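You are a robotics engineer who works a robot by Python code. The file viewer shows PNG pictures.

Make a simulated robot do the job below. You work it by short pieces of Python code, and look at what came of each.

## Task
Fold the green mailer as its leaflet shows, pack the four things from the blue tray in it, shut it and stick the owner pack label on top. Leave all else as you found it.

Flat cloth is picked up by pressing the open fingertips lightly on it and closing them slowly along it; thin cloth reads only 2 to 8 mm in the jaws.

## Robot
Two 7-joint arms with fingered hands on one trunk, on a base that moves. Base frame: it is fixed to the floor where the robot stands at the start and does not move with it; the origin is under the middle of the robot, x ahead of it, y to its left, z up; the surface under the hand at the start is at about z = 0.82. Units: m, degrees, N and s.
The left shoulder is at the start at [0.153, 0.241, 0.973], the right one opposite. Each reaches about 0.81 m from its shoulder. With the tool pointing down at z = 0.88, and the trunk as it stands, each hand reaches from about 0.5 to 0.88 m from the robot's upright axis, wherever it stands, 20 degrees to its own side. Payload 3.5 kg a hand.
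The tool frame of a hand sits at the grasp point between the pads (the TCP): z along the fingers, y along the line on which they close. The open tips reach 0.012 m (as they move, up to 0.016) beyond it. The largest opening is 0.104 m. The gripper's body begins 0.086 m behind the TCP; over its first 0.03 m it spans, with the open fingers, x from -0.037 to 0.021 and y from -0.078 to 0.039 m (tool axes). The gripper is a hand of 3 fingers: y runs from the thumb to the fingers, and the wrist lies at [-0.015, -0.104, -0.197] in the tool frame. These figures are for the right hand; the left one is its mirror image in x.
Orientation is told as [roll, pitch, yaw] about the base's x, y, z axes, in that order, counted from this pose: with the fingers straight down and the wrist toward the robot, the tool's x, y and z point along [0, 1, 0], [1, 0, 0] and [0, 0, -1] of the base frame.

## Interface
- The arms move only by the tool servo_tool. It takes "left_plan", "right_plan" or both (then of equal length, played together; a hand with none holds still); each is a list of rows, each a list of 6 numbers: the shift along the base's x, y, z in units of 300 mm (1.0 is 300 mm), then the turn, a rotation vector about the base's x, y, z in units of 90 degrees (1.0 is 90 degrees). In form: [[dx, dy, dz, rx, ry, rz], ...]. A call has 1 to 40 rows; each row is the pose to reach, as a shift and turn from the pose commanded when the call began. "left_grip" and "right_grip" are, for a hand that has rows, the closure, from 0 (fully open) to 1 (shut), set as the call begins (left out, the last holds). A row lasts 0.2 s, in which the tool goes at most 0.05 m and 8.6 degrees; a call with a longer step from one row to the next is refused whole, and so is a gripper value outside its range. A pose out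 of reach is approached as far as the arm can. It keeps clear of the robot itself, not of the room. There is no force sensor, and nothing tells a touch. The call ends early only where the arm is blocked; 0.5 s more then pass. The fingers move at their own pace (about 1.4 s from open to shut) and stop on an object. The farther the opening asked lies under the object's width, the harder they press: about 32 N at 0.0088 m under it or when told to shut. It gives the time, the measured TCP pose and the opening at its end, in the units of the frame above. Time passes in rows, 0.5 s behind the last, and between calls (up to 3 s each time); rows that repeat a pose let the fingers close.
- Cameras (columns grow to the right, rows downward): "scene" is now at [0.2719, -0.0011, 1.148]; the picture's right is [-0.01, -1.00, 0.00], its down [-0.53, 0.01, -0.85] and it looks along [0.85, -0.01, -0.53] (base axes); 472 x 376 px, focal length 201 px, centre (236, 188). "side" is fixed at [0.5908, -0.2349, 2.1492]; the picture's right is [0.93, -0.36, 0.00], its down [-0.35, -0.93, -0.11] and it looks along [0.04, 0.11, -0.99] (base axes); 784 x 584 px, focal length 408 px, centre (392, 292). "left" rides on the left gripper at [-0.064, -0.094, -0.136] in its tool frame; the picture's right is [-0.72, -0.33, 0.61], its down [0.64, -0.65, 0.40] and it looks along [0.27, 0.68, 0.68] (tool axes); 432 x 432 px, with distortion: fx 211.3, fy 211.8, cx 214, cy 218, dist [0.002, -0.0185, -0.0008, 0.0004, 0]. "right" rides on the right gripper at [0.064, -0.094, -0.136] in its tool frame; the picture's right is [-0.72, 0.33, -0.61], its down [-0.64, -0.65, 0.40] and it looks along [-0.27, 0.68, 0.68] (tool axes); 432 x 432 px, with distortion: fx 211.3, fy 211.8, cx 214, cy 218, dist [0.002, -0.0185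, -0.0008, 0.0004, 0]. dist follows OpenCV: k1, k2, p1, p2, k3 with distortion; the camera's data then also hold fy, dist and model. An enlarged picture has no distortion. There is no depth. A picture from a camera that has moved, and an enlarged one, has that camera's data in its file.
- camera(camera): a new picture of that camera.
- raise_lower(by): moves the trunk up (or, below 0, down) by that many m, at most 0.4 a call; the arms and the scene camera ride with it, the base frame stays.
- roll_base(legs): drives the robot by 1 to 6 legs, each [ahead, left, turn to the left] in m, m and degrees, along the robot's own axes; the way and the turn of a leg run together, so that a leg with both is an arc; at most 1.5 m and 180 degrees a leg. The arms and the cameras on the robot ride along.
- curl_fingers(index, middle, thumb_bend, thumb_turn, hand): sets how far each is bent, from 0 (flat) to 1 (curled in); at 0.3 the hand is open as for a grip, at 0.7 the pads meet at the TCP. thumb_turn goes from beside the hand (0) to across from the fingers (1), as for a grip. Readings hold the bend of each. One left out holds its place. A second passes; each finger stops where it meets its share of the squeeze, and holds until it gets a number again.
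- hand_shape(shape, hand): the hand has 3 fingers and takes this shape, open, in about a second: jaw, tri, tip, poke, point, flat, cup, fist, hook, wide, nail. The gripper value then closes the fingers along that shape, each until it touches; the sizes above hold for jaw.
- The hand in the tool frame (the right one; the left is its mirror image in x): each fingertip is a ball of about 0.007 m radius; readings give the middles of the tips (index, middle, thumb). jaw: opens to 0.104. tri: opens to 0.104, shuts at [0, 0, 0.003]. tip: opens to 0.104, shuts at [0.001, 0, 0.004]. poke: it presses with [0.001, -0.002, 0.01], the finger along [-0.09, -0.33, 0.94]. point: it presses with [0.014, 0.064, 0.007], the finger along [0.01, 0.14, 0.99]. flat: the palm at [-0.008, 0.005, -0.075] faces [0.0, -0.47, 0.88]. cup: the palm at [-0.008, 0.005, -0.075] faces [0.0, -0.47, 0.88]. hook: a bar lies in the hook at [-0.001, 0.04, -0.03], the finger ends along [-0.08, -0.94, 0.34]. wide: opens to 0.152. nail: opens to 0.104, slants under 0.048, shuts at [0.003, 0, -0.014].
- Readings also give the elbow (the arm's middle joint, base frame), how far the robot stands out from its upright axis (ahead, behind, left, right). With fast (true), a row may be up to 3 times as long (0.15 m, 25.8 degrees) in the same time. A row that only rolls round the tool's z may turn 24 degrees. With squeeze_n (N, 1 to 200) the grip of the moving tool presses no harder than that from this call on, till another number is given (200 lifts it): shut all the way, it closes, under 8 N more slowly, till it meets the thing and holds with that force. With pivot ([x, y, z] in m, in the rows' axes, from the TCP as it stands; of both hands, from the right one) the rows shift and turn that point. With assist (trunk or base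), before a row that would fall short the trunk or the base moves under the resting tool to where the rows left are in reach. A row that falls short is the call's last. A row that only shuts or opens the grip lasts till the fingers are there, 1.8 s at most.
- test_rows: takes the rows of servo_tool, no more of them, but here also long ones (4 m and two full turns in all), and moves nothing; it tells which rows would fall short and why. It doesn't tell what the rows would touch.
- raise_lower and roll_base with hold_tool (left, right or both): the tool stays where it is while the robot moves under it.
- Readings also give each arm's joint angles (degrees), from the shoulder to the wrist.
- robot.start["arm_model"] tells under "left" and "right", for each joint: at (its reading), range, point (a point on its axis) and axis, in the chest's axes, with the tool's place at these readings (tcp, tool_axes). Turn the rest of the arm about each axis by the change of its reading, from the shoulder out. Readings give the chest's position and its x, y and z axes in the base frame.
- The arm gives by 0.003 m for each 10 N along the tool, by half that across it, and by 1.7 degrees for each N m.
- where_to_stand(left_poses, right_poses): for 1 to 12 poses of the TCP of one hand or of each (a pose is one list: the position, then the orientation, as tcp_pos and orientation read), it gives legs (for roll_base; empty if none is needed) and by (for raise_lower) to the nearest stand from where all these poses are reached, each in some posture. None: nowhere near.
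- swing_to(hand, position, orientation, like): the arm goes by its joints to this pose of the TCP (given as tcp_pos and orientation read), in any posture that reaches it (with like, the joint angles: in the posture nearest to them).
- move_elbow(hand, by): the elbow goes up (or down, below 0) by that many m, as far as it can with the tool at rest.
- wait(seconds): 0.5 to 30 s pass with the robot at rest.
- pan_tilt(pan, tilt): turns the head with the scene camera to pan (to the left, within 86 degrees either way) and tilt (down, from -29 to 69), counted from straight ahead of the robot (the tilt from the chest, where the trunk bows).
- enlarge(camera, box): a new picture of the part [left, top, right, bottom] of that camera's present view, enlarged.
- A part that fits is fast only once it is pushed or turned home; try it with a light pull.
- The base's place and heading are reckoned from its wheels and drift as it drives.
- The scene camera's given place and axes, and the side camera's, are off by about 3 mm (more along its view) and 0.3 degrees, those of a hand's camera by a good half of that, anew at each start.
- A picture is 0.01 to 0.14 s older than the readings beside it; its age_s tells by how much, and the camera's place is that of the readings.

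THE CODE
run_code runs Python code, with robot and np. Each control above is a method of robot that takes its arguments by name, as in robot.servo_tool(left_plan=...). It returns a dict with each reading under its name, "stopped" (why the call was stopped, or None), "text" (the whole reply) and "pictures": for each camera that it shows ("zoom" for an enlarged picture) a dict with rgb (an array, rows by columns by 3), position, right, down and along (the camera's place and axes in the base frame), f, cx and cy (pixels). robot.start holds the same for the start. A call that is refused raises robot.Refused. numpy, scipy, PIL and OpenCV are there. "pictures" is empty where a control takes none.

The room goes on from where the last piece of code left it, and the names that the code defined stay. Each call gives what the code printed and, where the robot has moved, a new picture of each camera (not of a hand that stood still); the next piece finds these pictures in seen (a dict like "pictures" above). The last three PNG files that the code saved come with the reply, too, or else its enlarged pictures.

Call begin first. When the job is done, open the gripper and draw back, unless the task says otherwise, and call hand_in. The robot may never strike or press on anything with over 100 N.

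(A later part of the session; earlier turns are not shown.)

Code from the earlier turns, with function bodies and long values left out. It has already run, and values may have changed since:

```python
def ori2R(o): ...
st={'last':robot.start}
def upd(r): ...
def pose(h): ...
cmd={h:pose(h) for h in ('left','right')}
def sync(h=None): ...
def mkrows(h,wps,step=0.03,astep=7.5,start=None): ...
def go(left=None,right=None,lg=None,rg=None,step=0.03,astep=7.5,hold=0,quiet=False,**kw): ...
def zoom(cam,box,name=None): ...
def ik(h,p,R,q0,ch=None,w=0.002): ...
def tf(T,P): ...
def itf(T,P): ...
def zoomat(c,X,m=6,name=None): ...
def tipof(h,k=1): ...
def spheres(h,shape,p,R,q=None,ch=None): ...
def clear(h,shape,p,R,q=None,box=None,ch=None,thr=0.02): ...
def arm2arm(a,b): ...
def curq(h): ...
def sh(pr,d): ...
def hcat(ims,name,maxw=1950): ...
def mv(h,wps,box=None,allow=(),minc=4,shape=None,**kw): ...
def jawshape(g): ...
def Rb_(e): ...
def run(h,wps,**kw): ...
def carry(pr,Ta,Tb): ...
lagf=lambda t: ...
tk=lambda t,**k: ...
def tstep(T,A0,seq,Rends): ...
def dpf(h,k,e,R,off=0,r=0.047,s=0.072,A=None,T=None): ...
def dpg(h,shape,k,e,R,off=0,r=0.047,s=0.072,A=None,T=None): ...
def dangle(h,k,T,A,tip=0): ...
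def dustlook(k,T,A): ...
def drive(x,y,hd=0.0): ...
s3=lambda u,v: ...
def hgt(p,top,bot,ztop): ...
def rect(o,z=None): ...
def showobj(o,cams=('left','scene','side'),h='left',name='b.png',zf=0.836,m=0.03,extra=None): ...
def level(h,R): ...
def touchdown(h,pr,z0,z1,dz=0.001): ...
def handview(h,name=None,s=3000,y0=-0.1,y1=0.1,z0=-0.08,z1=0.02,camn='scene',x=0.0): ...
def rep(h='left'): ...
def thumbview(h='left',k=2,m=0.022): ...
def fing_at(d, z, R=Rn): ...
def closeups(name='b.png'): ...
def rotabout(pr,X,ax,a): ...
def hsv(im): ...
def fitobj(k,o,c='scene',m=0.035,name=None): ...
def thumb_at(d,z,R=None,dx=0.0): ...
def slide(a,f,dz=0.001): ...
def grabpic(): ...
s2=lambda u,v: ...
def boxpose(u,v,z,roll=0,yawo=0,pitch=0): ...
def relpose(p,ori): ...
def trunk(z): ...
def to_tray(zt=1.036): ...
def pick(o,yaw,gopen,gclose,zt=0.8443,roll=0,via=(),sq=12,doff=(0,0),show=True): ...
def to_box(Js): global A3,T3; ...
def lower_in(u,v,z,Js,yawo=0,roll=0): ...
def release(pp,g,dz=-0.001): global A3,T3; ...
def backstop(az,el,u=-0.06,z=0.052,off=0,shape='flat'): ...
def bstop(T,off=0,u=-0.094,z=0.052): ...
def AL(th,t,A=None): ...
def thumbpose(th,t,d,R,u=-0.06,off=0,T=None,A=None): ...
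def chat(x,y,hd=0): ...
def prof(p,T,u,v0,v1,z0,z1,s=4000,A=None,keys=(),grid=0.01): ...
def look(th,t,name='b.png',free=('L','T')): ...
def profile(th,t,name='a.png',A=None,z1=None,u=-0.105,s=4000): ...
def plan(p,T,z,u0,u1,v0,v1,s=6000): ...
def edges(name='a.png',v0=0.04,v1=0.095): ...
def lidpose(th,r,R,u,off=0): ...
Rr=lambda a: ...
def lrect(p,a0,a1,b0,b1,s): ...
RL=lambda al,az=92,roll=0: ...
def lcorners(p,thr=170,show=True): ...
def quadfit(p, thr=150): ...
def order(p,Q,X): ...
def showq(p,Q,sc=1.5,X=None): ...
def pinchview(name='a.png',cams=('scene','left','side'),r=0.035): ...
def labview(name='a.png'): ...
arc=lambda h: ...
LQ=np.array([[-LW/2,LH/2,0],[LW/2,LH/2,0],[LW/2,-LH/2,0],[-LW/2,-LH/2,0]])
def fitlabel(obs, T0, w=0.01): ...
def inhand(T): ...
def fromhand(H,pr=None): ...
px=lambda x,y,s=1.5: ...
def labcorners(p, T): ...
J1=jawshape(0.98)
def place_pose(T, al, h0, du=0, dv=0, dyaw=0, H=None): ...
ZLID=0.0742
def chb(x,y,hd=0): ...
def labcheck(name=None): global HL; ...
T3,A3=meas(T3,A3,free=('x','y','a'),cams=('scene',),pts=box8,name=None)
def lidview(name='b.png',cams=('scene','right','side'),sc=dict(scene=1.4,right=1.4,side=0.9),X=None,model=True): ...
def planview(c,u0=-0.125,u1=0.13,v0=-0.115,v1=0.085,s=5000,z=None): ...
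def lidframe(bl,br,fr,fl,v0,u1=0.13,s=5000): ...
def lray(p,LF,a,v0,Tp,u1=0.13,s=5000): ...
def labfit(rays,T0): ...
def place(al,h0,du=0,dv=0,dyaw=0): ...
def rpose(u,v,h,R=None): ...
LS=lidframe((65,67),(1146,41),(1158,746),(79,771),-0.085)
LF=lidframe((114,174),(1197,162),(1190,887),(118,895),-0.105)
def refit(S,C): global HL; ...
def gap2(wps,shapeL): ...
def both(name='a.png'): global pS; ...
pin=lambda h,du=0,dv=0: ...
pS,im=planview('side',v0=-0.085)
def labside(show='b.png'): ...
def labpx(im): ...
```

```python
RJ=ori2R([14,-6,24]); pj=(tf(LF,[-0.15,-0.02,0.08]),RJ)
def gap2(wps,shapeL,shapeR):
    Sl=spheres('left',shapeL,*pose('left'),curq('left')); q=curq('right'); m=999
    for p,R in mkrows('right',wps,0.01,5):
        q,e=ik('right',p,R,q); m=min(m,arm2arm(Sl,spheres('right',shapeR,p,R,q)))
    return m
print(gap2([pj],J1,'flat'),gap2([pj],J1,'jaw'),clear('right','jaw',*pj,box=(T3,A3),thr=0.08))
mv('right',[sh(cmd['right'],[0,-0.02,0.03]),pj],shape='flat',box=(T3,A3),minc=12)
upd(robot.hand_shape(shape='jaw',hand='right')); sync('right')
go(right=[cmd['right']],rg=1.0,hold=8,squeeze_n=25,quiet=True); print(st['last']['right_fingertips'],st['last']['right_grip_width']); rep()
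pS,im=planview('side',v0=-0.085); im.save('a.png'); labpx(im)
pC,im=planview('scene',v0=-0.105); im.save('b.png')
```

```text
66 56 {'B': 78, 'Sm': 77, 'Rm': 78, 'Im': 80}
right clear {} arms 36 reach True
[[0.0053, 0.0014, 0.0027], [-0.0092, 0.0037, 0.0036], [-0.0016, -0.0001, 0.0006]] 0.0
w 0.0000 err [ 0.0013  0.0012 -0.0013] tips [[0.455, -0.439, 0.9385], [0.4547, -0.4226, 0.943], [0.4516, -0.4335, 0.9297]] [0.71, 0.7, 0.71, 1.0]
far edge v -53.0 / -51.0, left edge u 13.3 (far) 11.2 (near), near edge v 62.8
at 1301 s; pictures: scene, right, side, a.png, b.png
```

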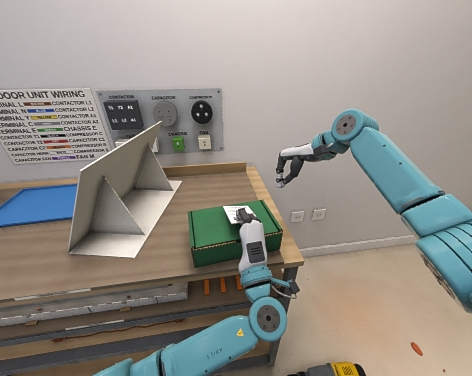

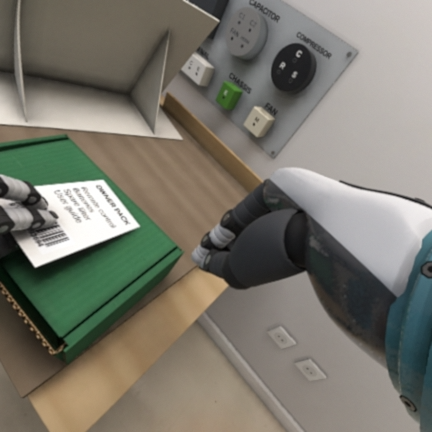

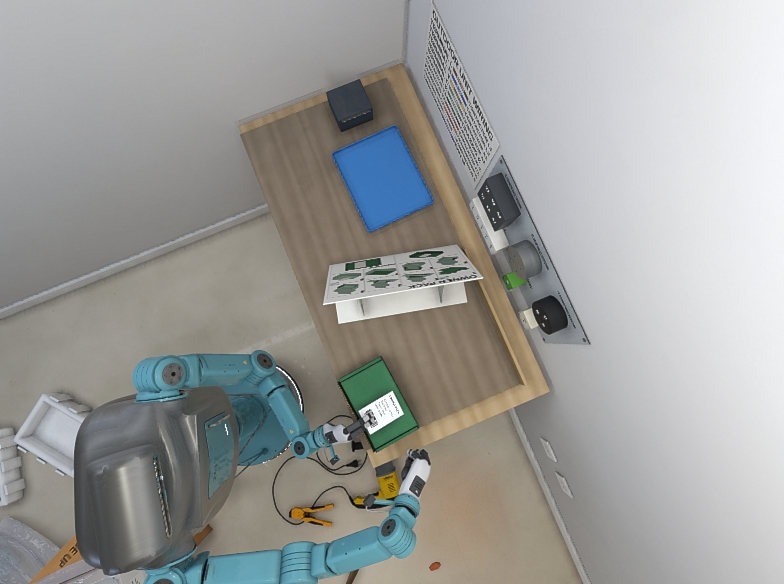

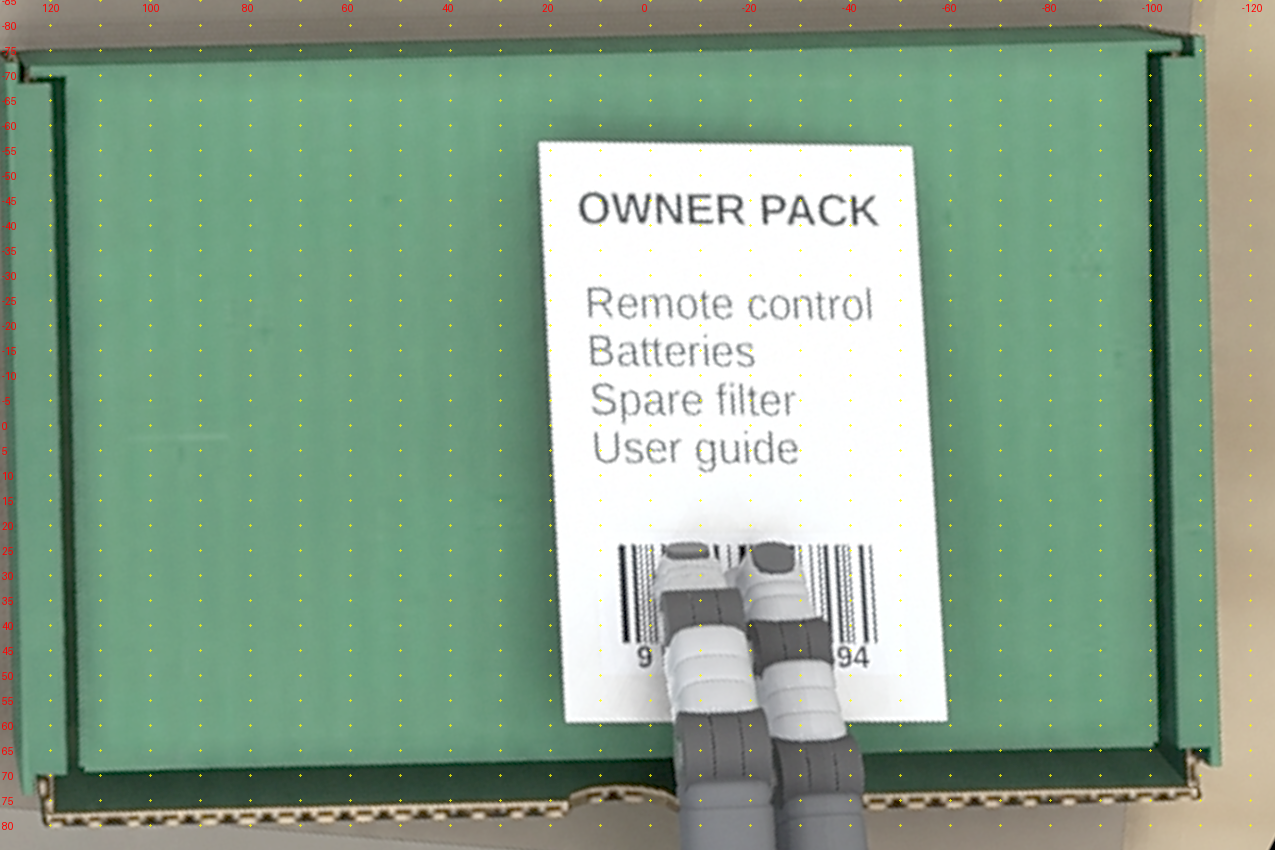

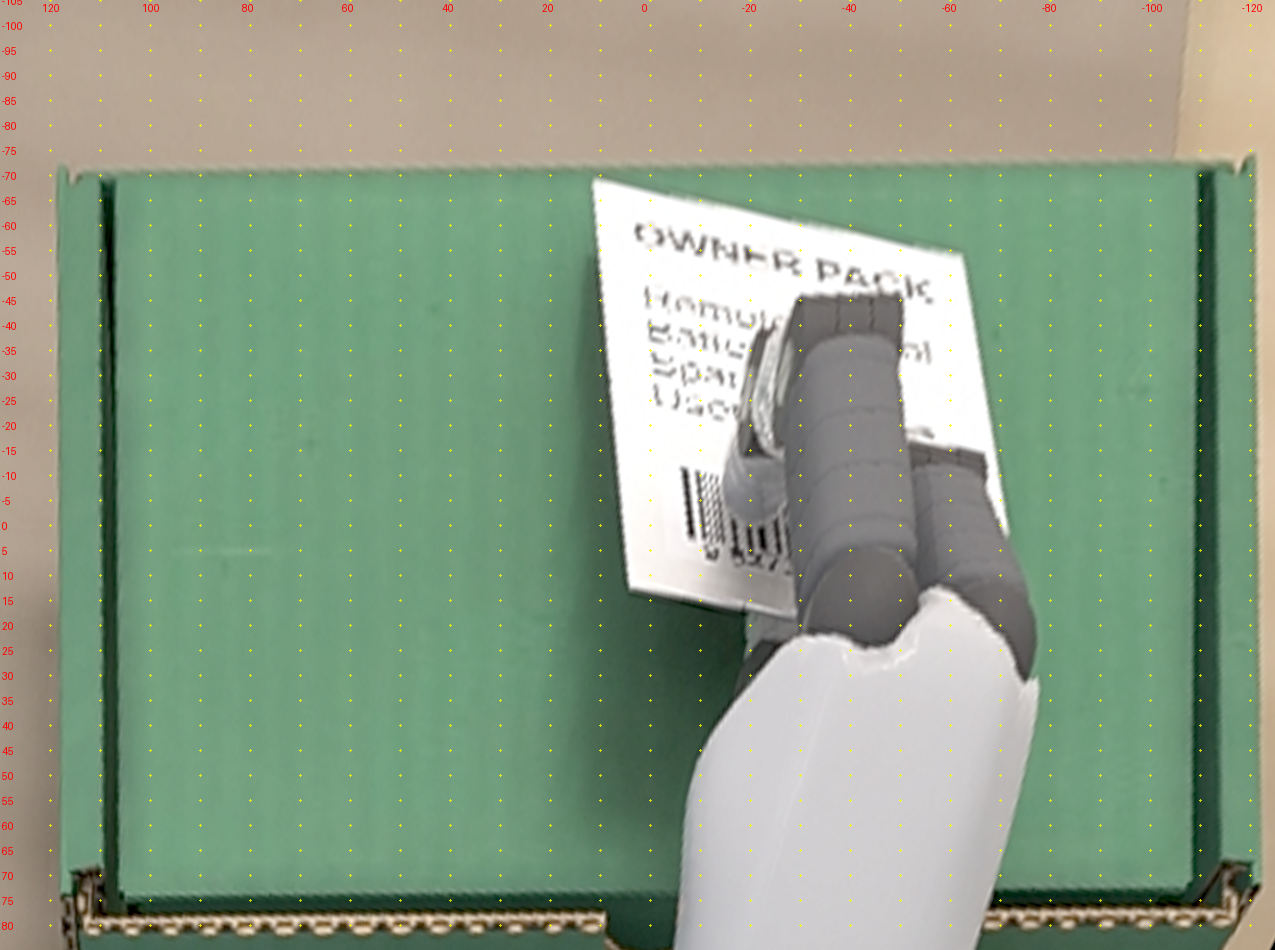

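```python
Tl=refit({0:(538,142),1:(912,147),2:(948,720),3:(566,721)},{0:(593,179),1:(962,254),3:(629,589)})
Q=tf(Tl,LQ); ex=Tl[1][:,1]; yawl=np.degrees(np.arctan2(-ex[0],-ex[1])); print('centre',Q.mean(0),'long axis',ex,yawl)
# pinch point in the label frame
Pp=itf(LF,pose('left')[0]); print(Pp,itf(Tl,Pp))
d=np.array([-0.0197-Q[:,0].mean(),-0.0563-Q[:2,1].mean(),0]); print(d)
go(left=[sh(cmd['left'],LF[1]@d)],step=0.0012,hold=1,quiet=True); rep(); labpx(labside(None))
go(left=[cmd['left']],lg=0.94,hold=4,quiet=True); rep()
pS,im=planview('side',v0=-0.085); im.save('a.png'); labpx(im)
pC,im=planview('scene',v0=-0.105); im.save('b.png')
```

```text
res 0.37 corners in lid frame (mm) [[15.0, -53.9, 11.0], [-60.5, -51.0, 1.5], [-59.8, 59.6, 30.5], [15.7, 56.6, 40.0]]
centre [-0.0224  0.0028  0.0207] long axis [-0.0063 -0.9674 -0.253 ] 0.37097322936120664
[-0.0201  0.0362  0.03  ] [-0.0021 -0.0347  0.0002]
[ 0.0027 -0.0038  0.    ]
w 0.0000 err [ 0.0002  0.0003 -0.0013] tips [[0.4591, -0.4362, 0.9404], [0.4574, -0.4197, 0.9425], [0.4537, -0.4311, 0.93]] [0.71, 0.7, 0.69, 1.0]
far edge v -55.4 / -53.2, left edge u 15.1 (far) 13.6 (near), near edge v 59.8
w 0.0071 err [ 0.0001  0.0003 -0.0013] tips [[0.46, -0.4368, 0.9459], [0.458, -0.4197, 0.9463], [0.4539, -0.4307, 0.9266]] [0.68, 0.68, 0.67, 1.0]
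far edge v -54.0 / -53.4, left edge u 16.7 (far) 14.4 (near), near edge v 60.0
at 1304 s; pictures: scene, left, side, a.png, b.png
```

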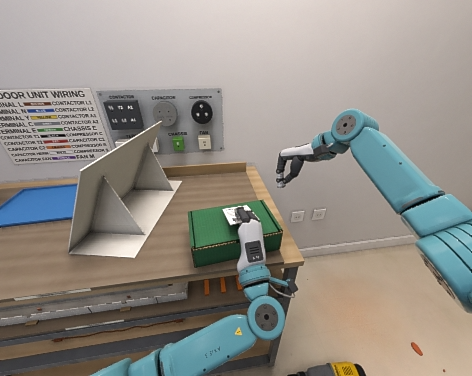

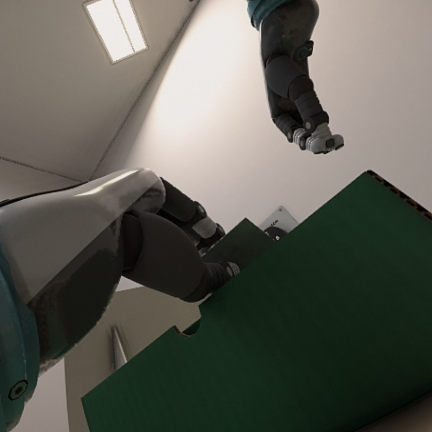

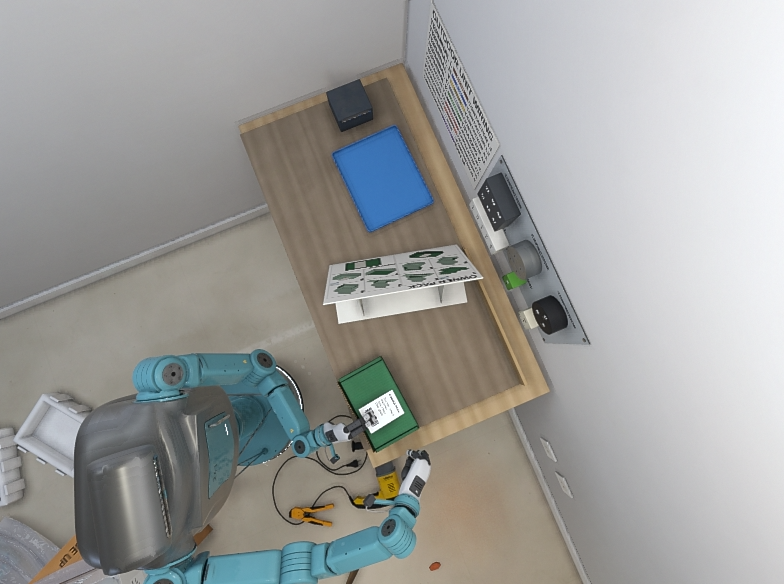

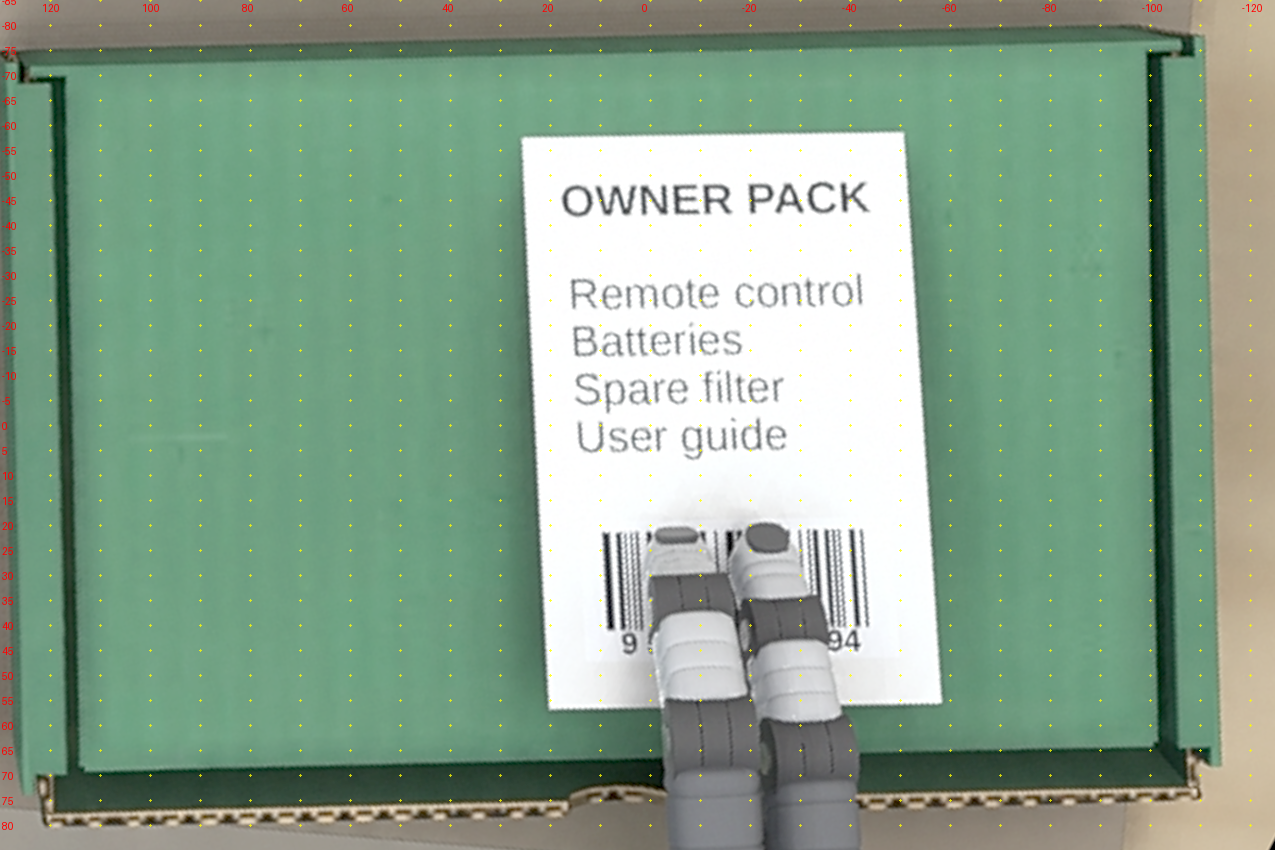

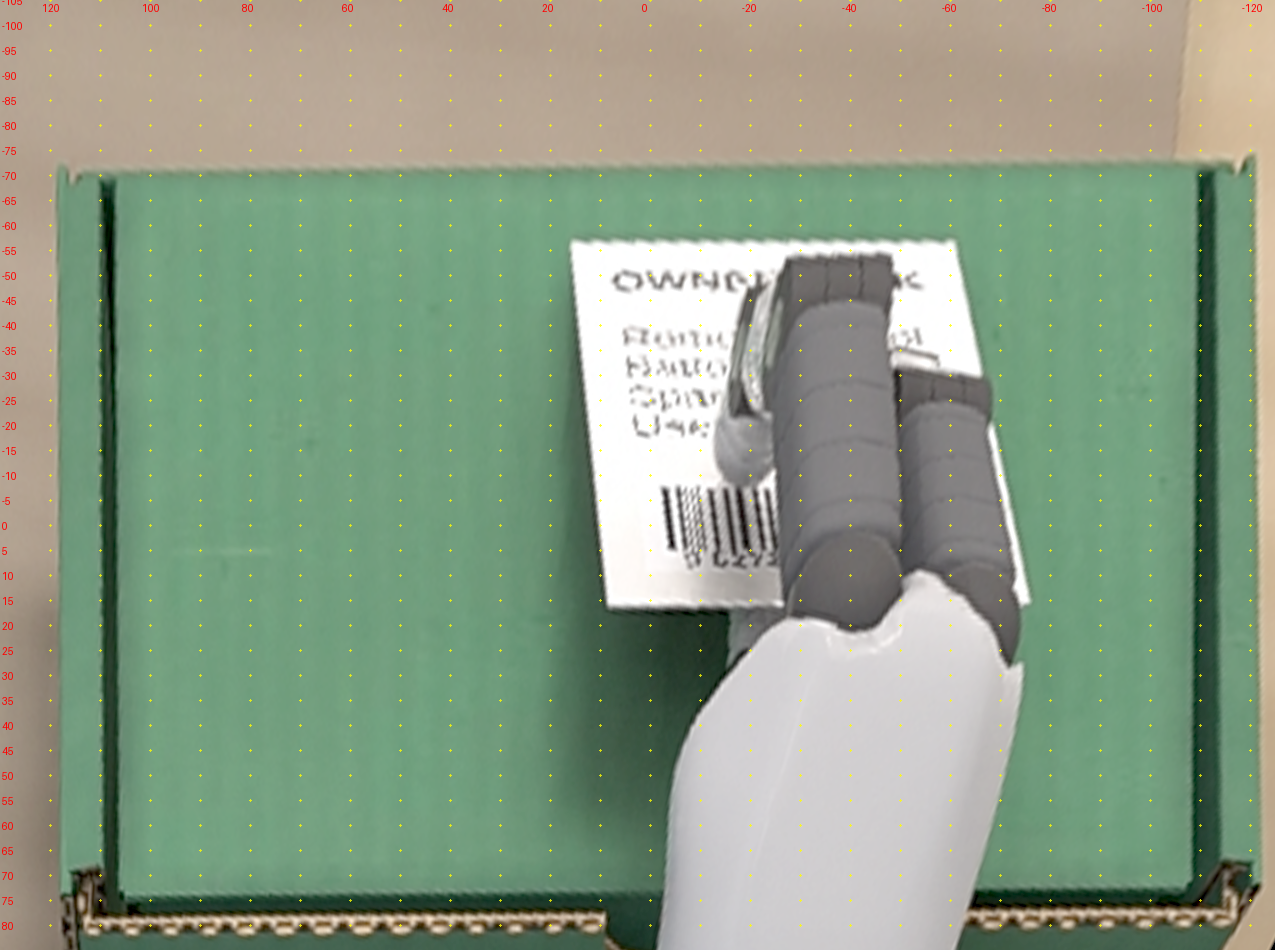

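```python
go(left=[sh(cmd['left'],LF[1]@[0.0005,-0.003,0.0])],step=0.001,hold=1,quiet=True); rep(); labpx(labside('a.png'));
```

```text
left err [ 0.001   0.0027 -0.0019] 0.1
w 0.0073 err [ 0.001   0.0027 -0.0019] tips [[0.4637, -0.4335, 0.9453], [0.4618, -0.4164, 0.9457], [0.4582, -0.4278, 0.9251]] [0.68, 0.68, 0.67, 1.0]
far edge v -59.4 / -57.4, left edge u 16.7 (far) 16.8 (near), near edge v 55.0
at 1306 s; pictures: scene, left, side, a.png
```

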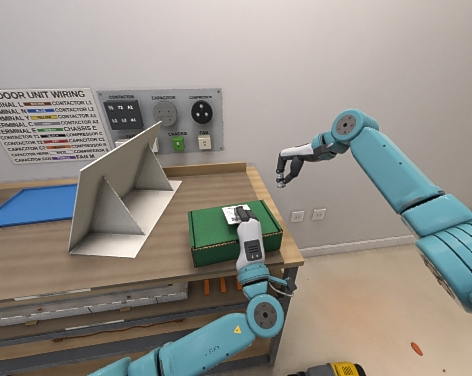

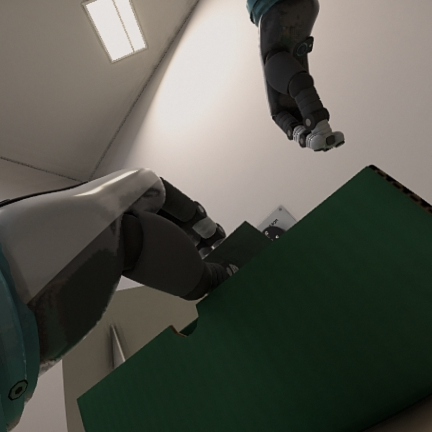

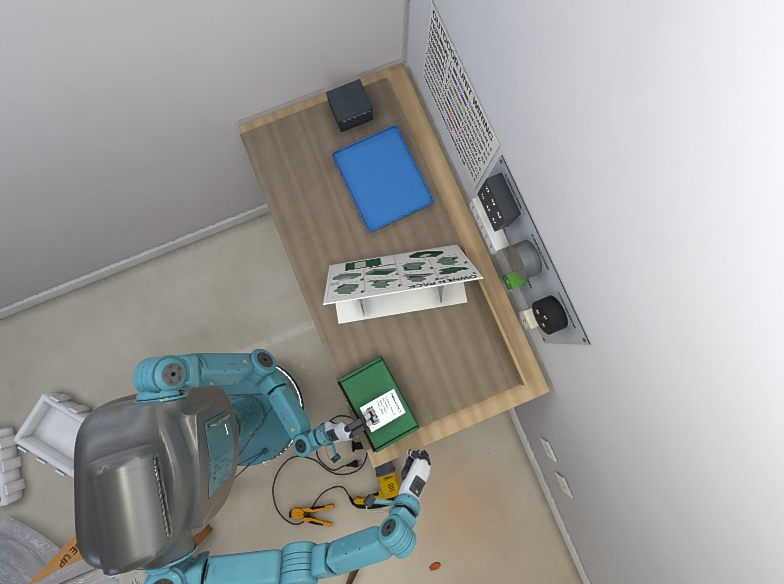

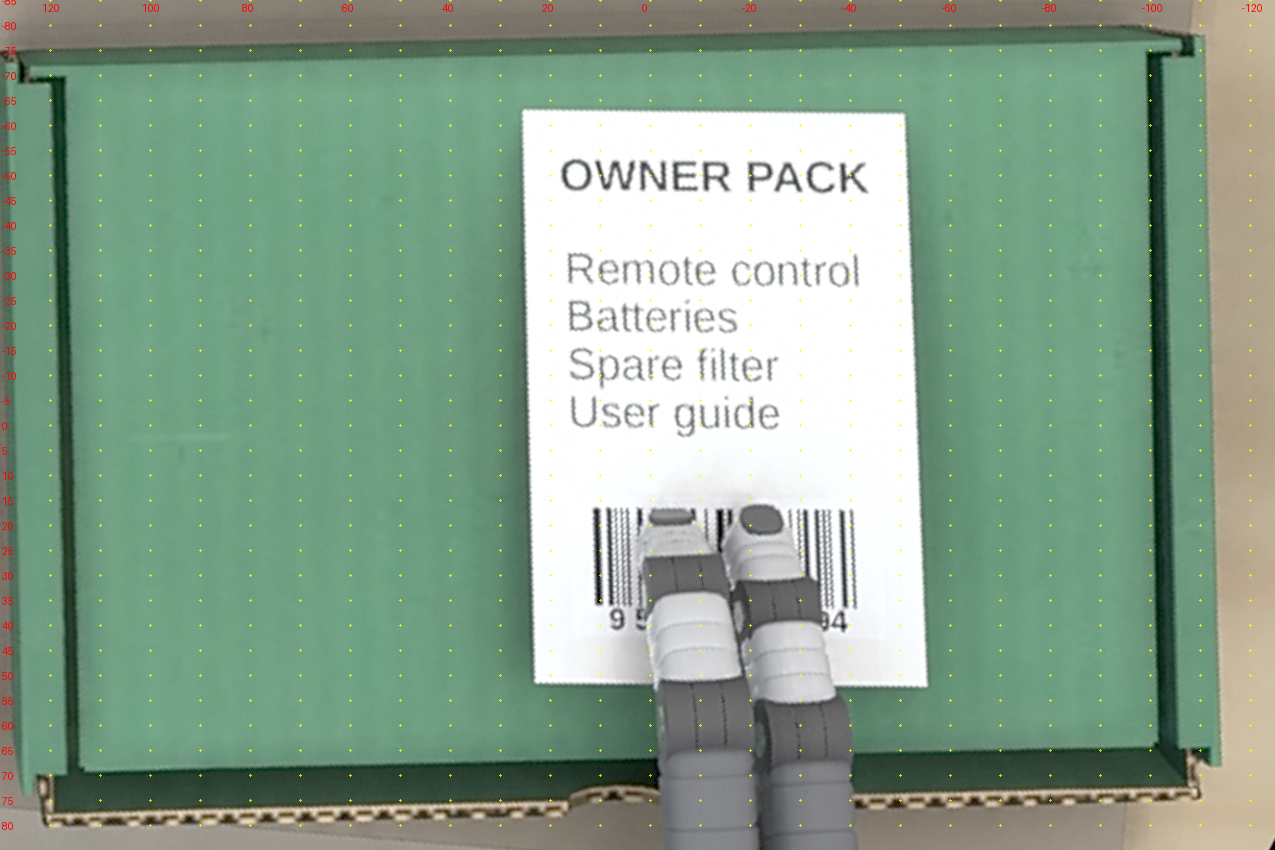

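```python
go(left=[sh(cmd['left'],LF[1]@[-0.0015,0.0,0.0005])],step=0.001,hold=1,quiet=True); rep(); labpx(labside(None))
f=np.array(st['last']['right_fingertips']); TIPR=f.mean(0); RPn=RJ; print(f)
pin=lambda h,du=0,dv=0:rpose(-0.0205+du,-0.044+dv,h)
a=gap2([pin(0.05,-0.04),pin(0.025),pin(0.0)],jawshape(0.93),'shut'); print('gap',a); assert a>12
run('right',[pin(0.05,-0.04),pin(0.022),pin(0.014)],step=0.015,hold=2); rep('right')
print([itf(LF,tipof('right',k)).round(4) for k in range(3)])
labpx(labside('a.png'))
z=zoomat('right',tf(LF,np.array([[u,v,h] for u in (-0.065,0.025) for v in (-0.07,0.0) for h in (0,0.03)])),m=0); a=showq(z,None,sc=1.6)
z=zoomat('scene',tf(LF,np.array([[u,v,h] for u in (-0.08,0.03) for v in (-0.07,0.0) for h in (0,0.04)])),m=0); hcat([a,showq(z,None,sc=1.6)],'b.png')
```

```text
left err [ 0.0016  0.0019 -0.0009] 0.1
w 0.0073 err [ 0.0016  0.0019 -0.0009] tips [[0.4645, -0.4358, 0.9468], [0.4626, -0.4187, 0.9472], [0.459, -0.4301, 0.9266]] [0.68, 0.68, 0.67, 1.0]
far edge v -58.6 / -58.2, left edge u 16.3 (far) 13.8 (near), near edge v 55.4
[[ 0.0058 -0.0019  0.0021]
 [-0.0116  0.0021  0.0035]
 [-0.0017  0.0015  0.0006]]
gap 20
w 0.0000 err [ 0.0006  0.0003 -0.0002] tips [[0.5256, -0.4174, 0.9297], [0.5364, -0.4307, 0.9245], [0.5318, -0.423, 0.9297]] [0.72, 0.71, 0.73, 1.0]
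[array([-0.0133, -0.0398,  0.0225]), array([-0.0278, -0.0489,  0.0173]), array([-0.0197, -0.0452,  0.0225])]
far edge v -59.6 / -52.4, left edge u 16.1 (far) 14.4 (near), near edge v 54.6
at 1309 s; pictures: scene, right, left, side, a.png, b.png
```

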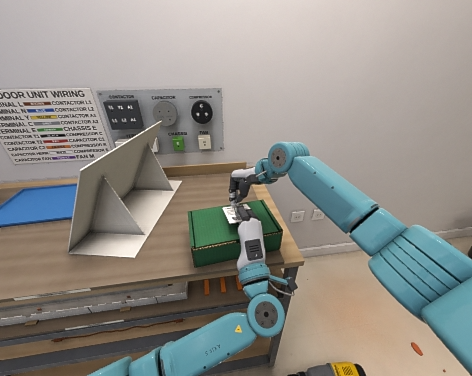

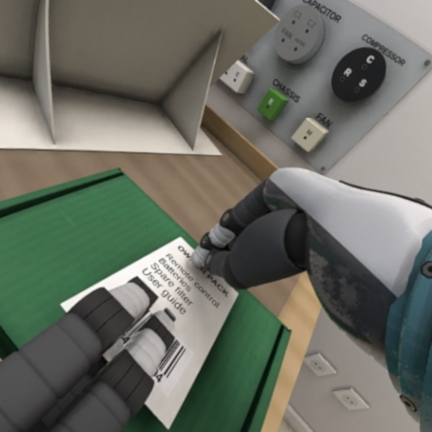

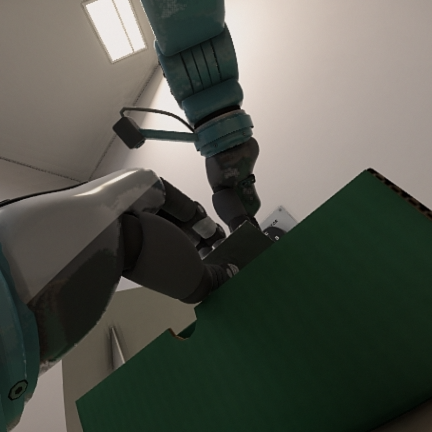

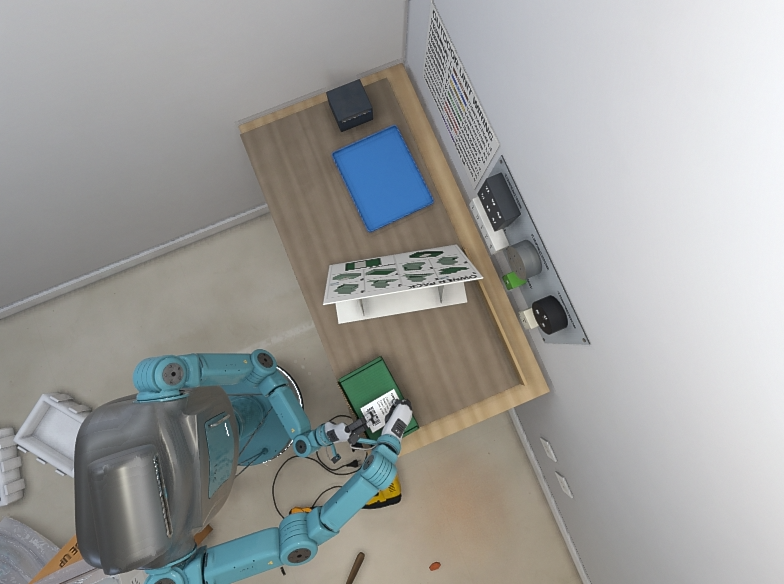

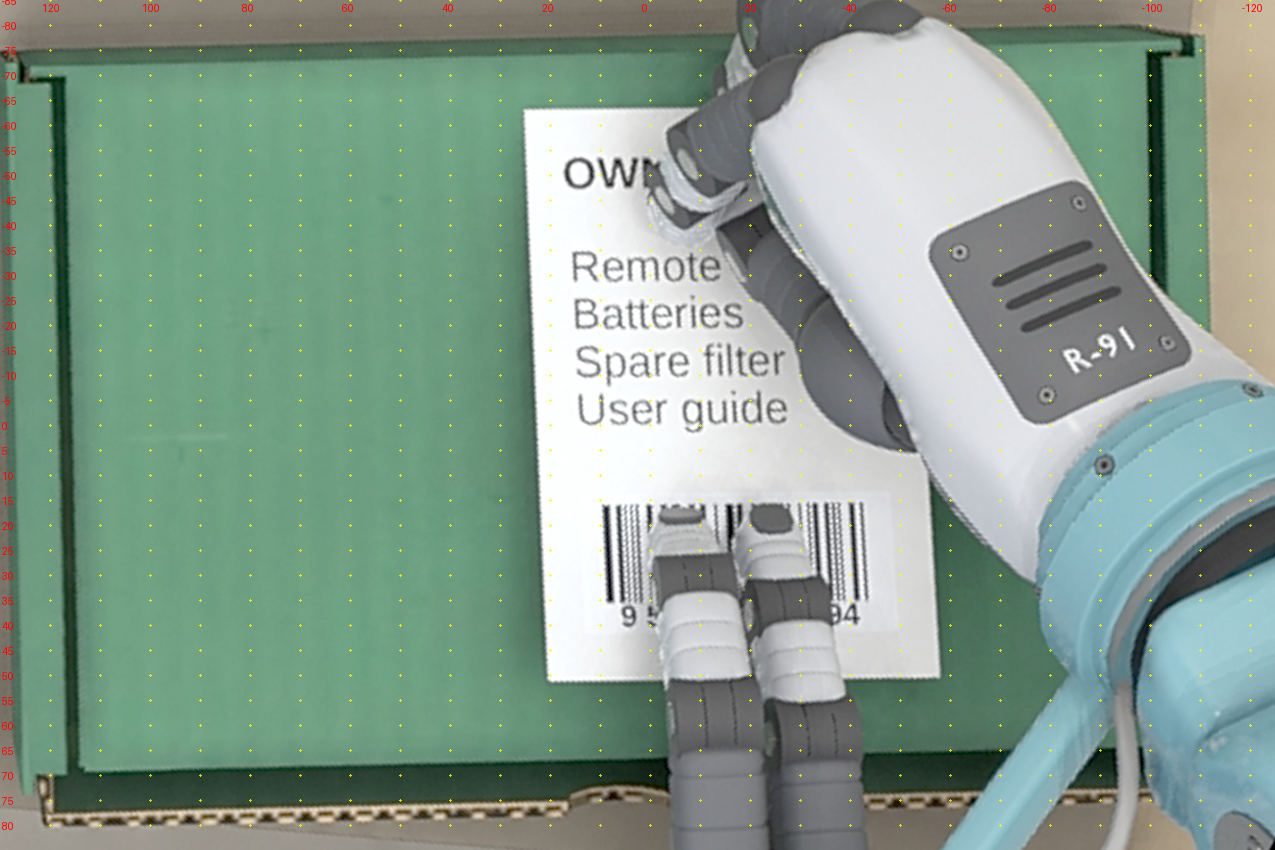

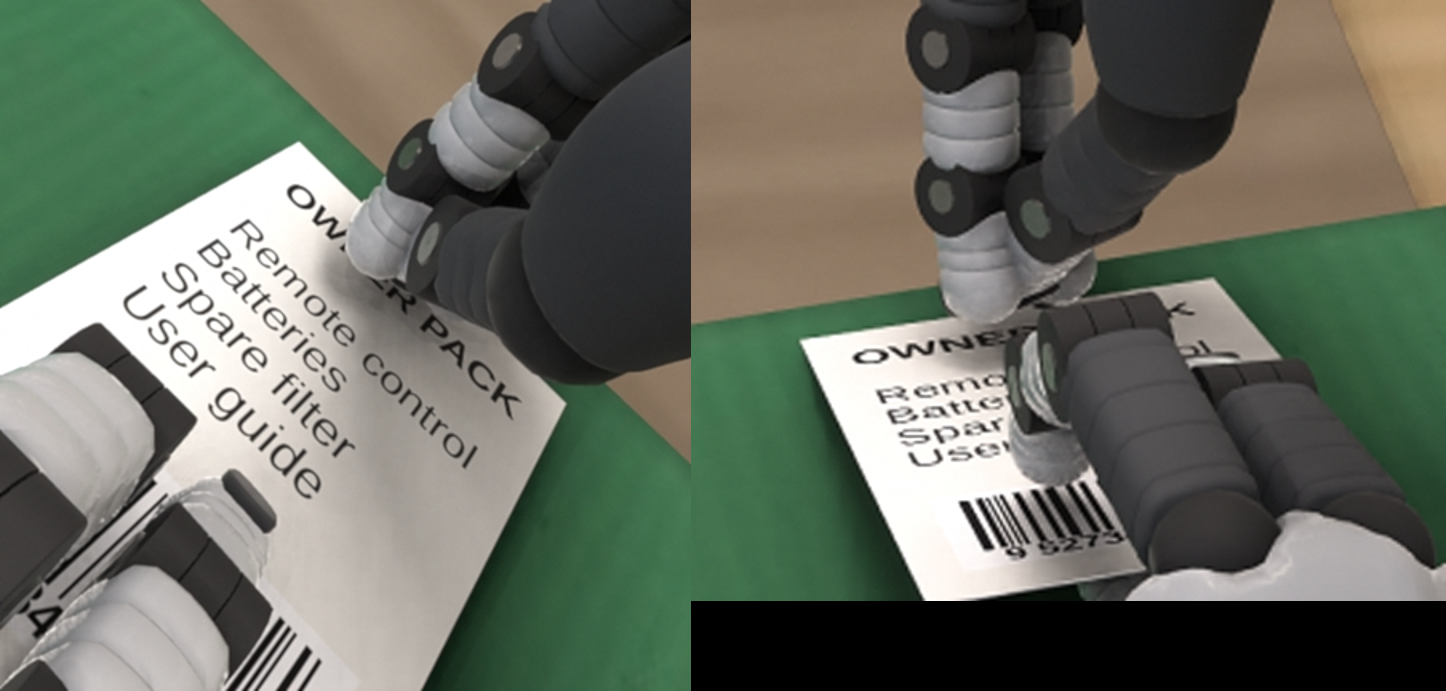

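```python
go(right=[pin(0.0045)],step=0.002,hold=1,quiet=True); print([itf(LF,tipof('right',k)).round(4) for k in range(3)],pose('right')[0]-cmd['right'][0]); labpx(labside(None))
L0=cmd['left']; sl=LF[1]@np.array([0,1,0.28])
go(left=[sh(L0,sl*0.012)],step=0.004,quiet=True); rep(); labpx(labside('a.png'))
z=zoomat('right',tf(LF,np.array([[u,v,h] for u in (-0.065,0.025) for v in (-0.07,0.06) for h in (0,0.03)])),m=0); a=showq(z,None,sc=1.6)
hcat([a,showq(zoom('left',[160,190,300,330]),None,sc=1.5)],'b.png')
```

```text
right err [ 0.0005 -0.0015  0.0034] 0.6
[array([-0.0151, -0.0394,  0.0166]), array([-0.0296, -0.0486,  0.0114]), array([-0.0214, -0.0449,  0.0166])] [ 0.0005 -0.0015  0.0034]
far edge v -59.4 / -51.6, left edge u 16.1 (far) 14.8 (near), near edge v 55.0
w 0.0060 err [-0.0002  0.0005 -0.0006] tips [[0.4508, -0.4387, 0.9504], [0.4489, -0.4216, 0.9508], [0.4445, -0.4327, 0.9299]] [0.68, 0.68, 0.68, 1.0]
far edge v -59.4 / -52.2, left edge u 16.1 (far) 14.4 (near), near edge v 54.8
at 1312 s; pictures: scene, right, left, side, a.png, b.png
```

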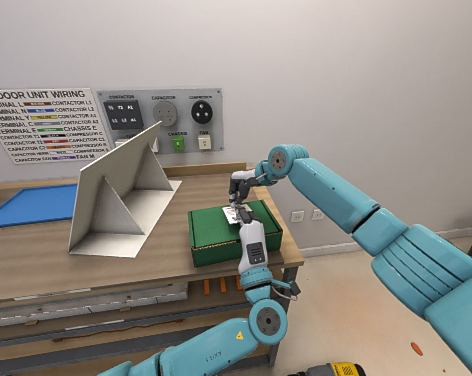

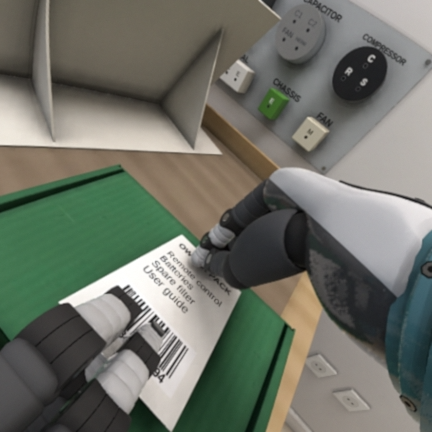

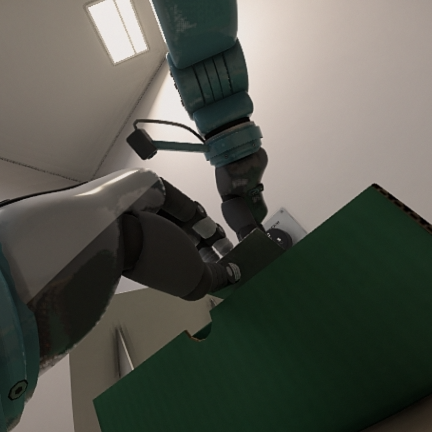

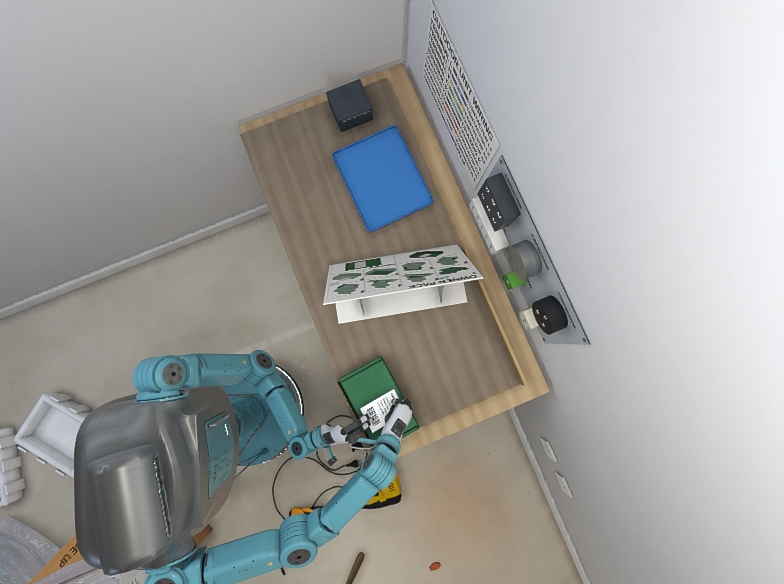

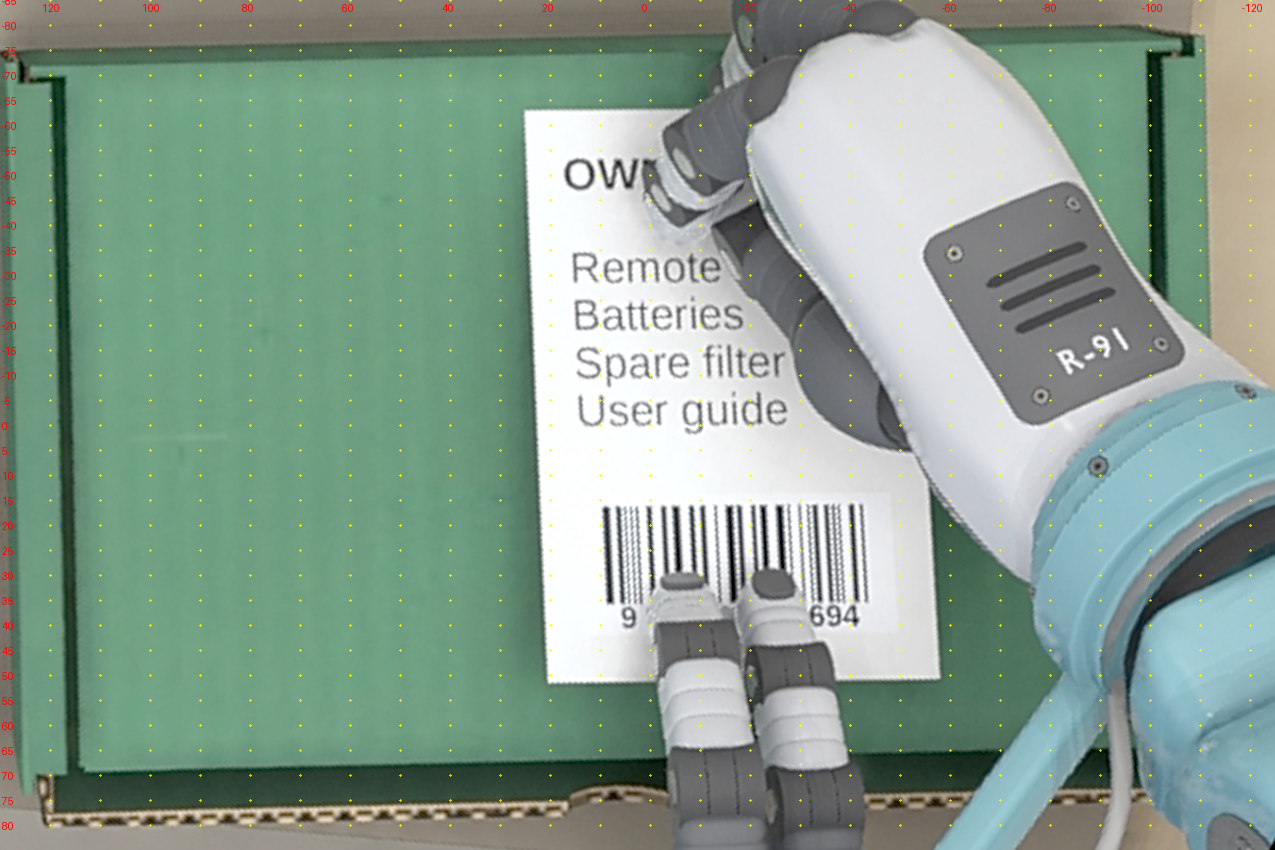

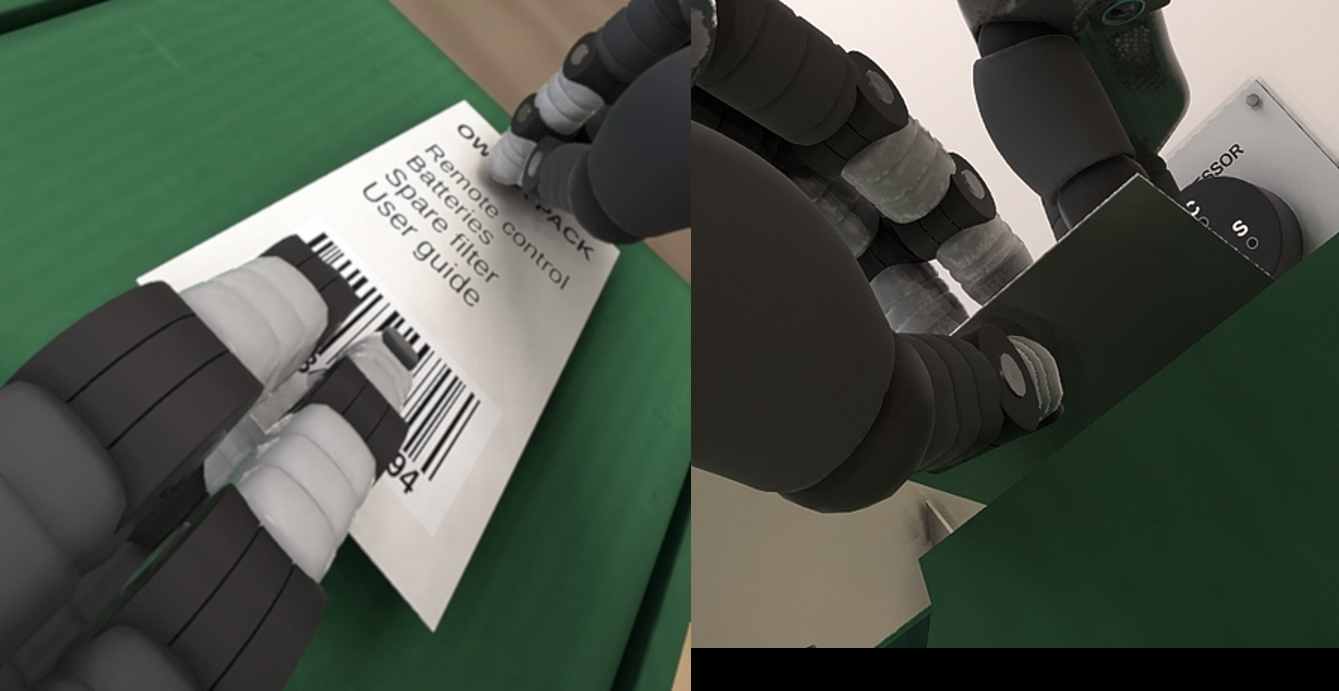

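```python
go(right=[pin(0.0045,0.0015,0.003)],step=0.001,hold=1,quiet=True); print([itf(LF,tipof('right',k)).round(4) for k in range(3)]); labpx(labside('a.png'));
```

```text
right err [ 0.002  -0.0019  0.0045] 0.7
[array([-0.0142, -0.0379,  0.0177]), array([-0.0287, -0.0471,  0.0125]), array([-0.0205, -0.0434,  0.0177])]
far edge v -57.8 / -48.2, left edge u 16.1 (far) 14.4 (near), near edge v 56.4
at 1313 s; pictures: scene, side, a.png
```

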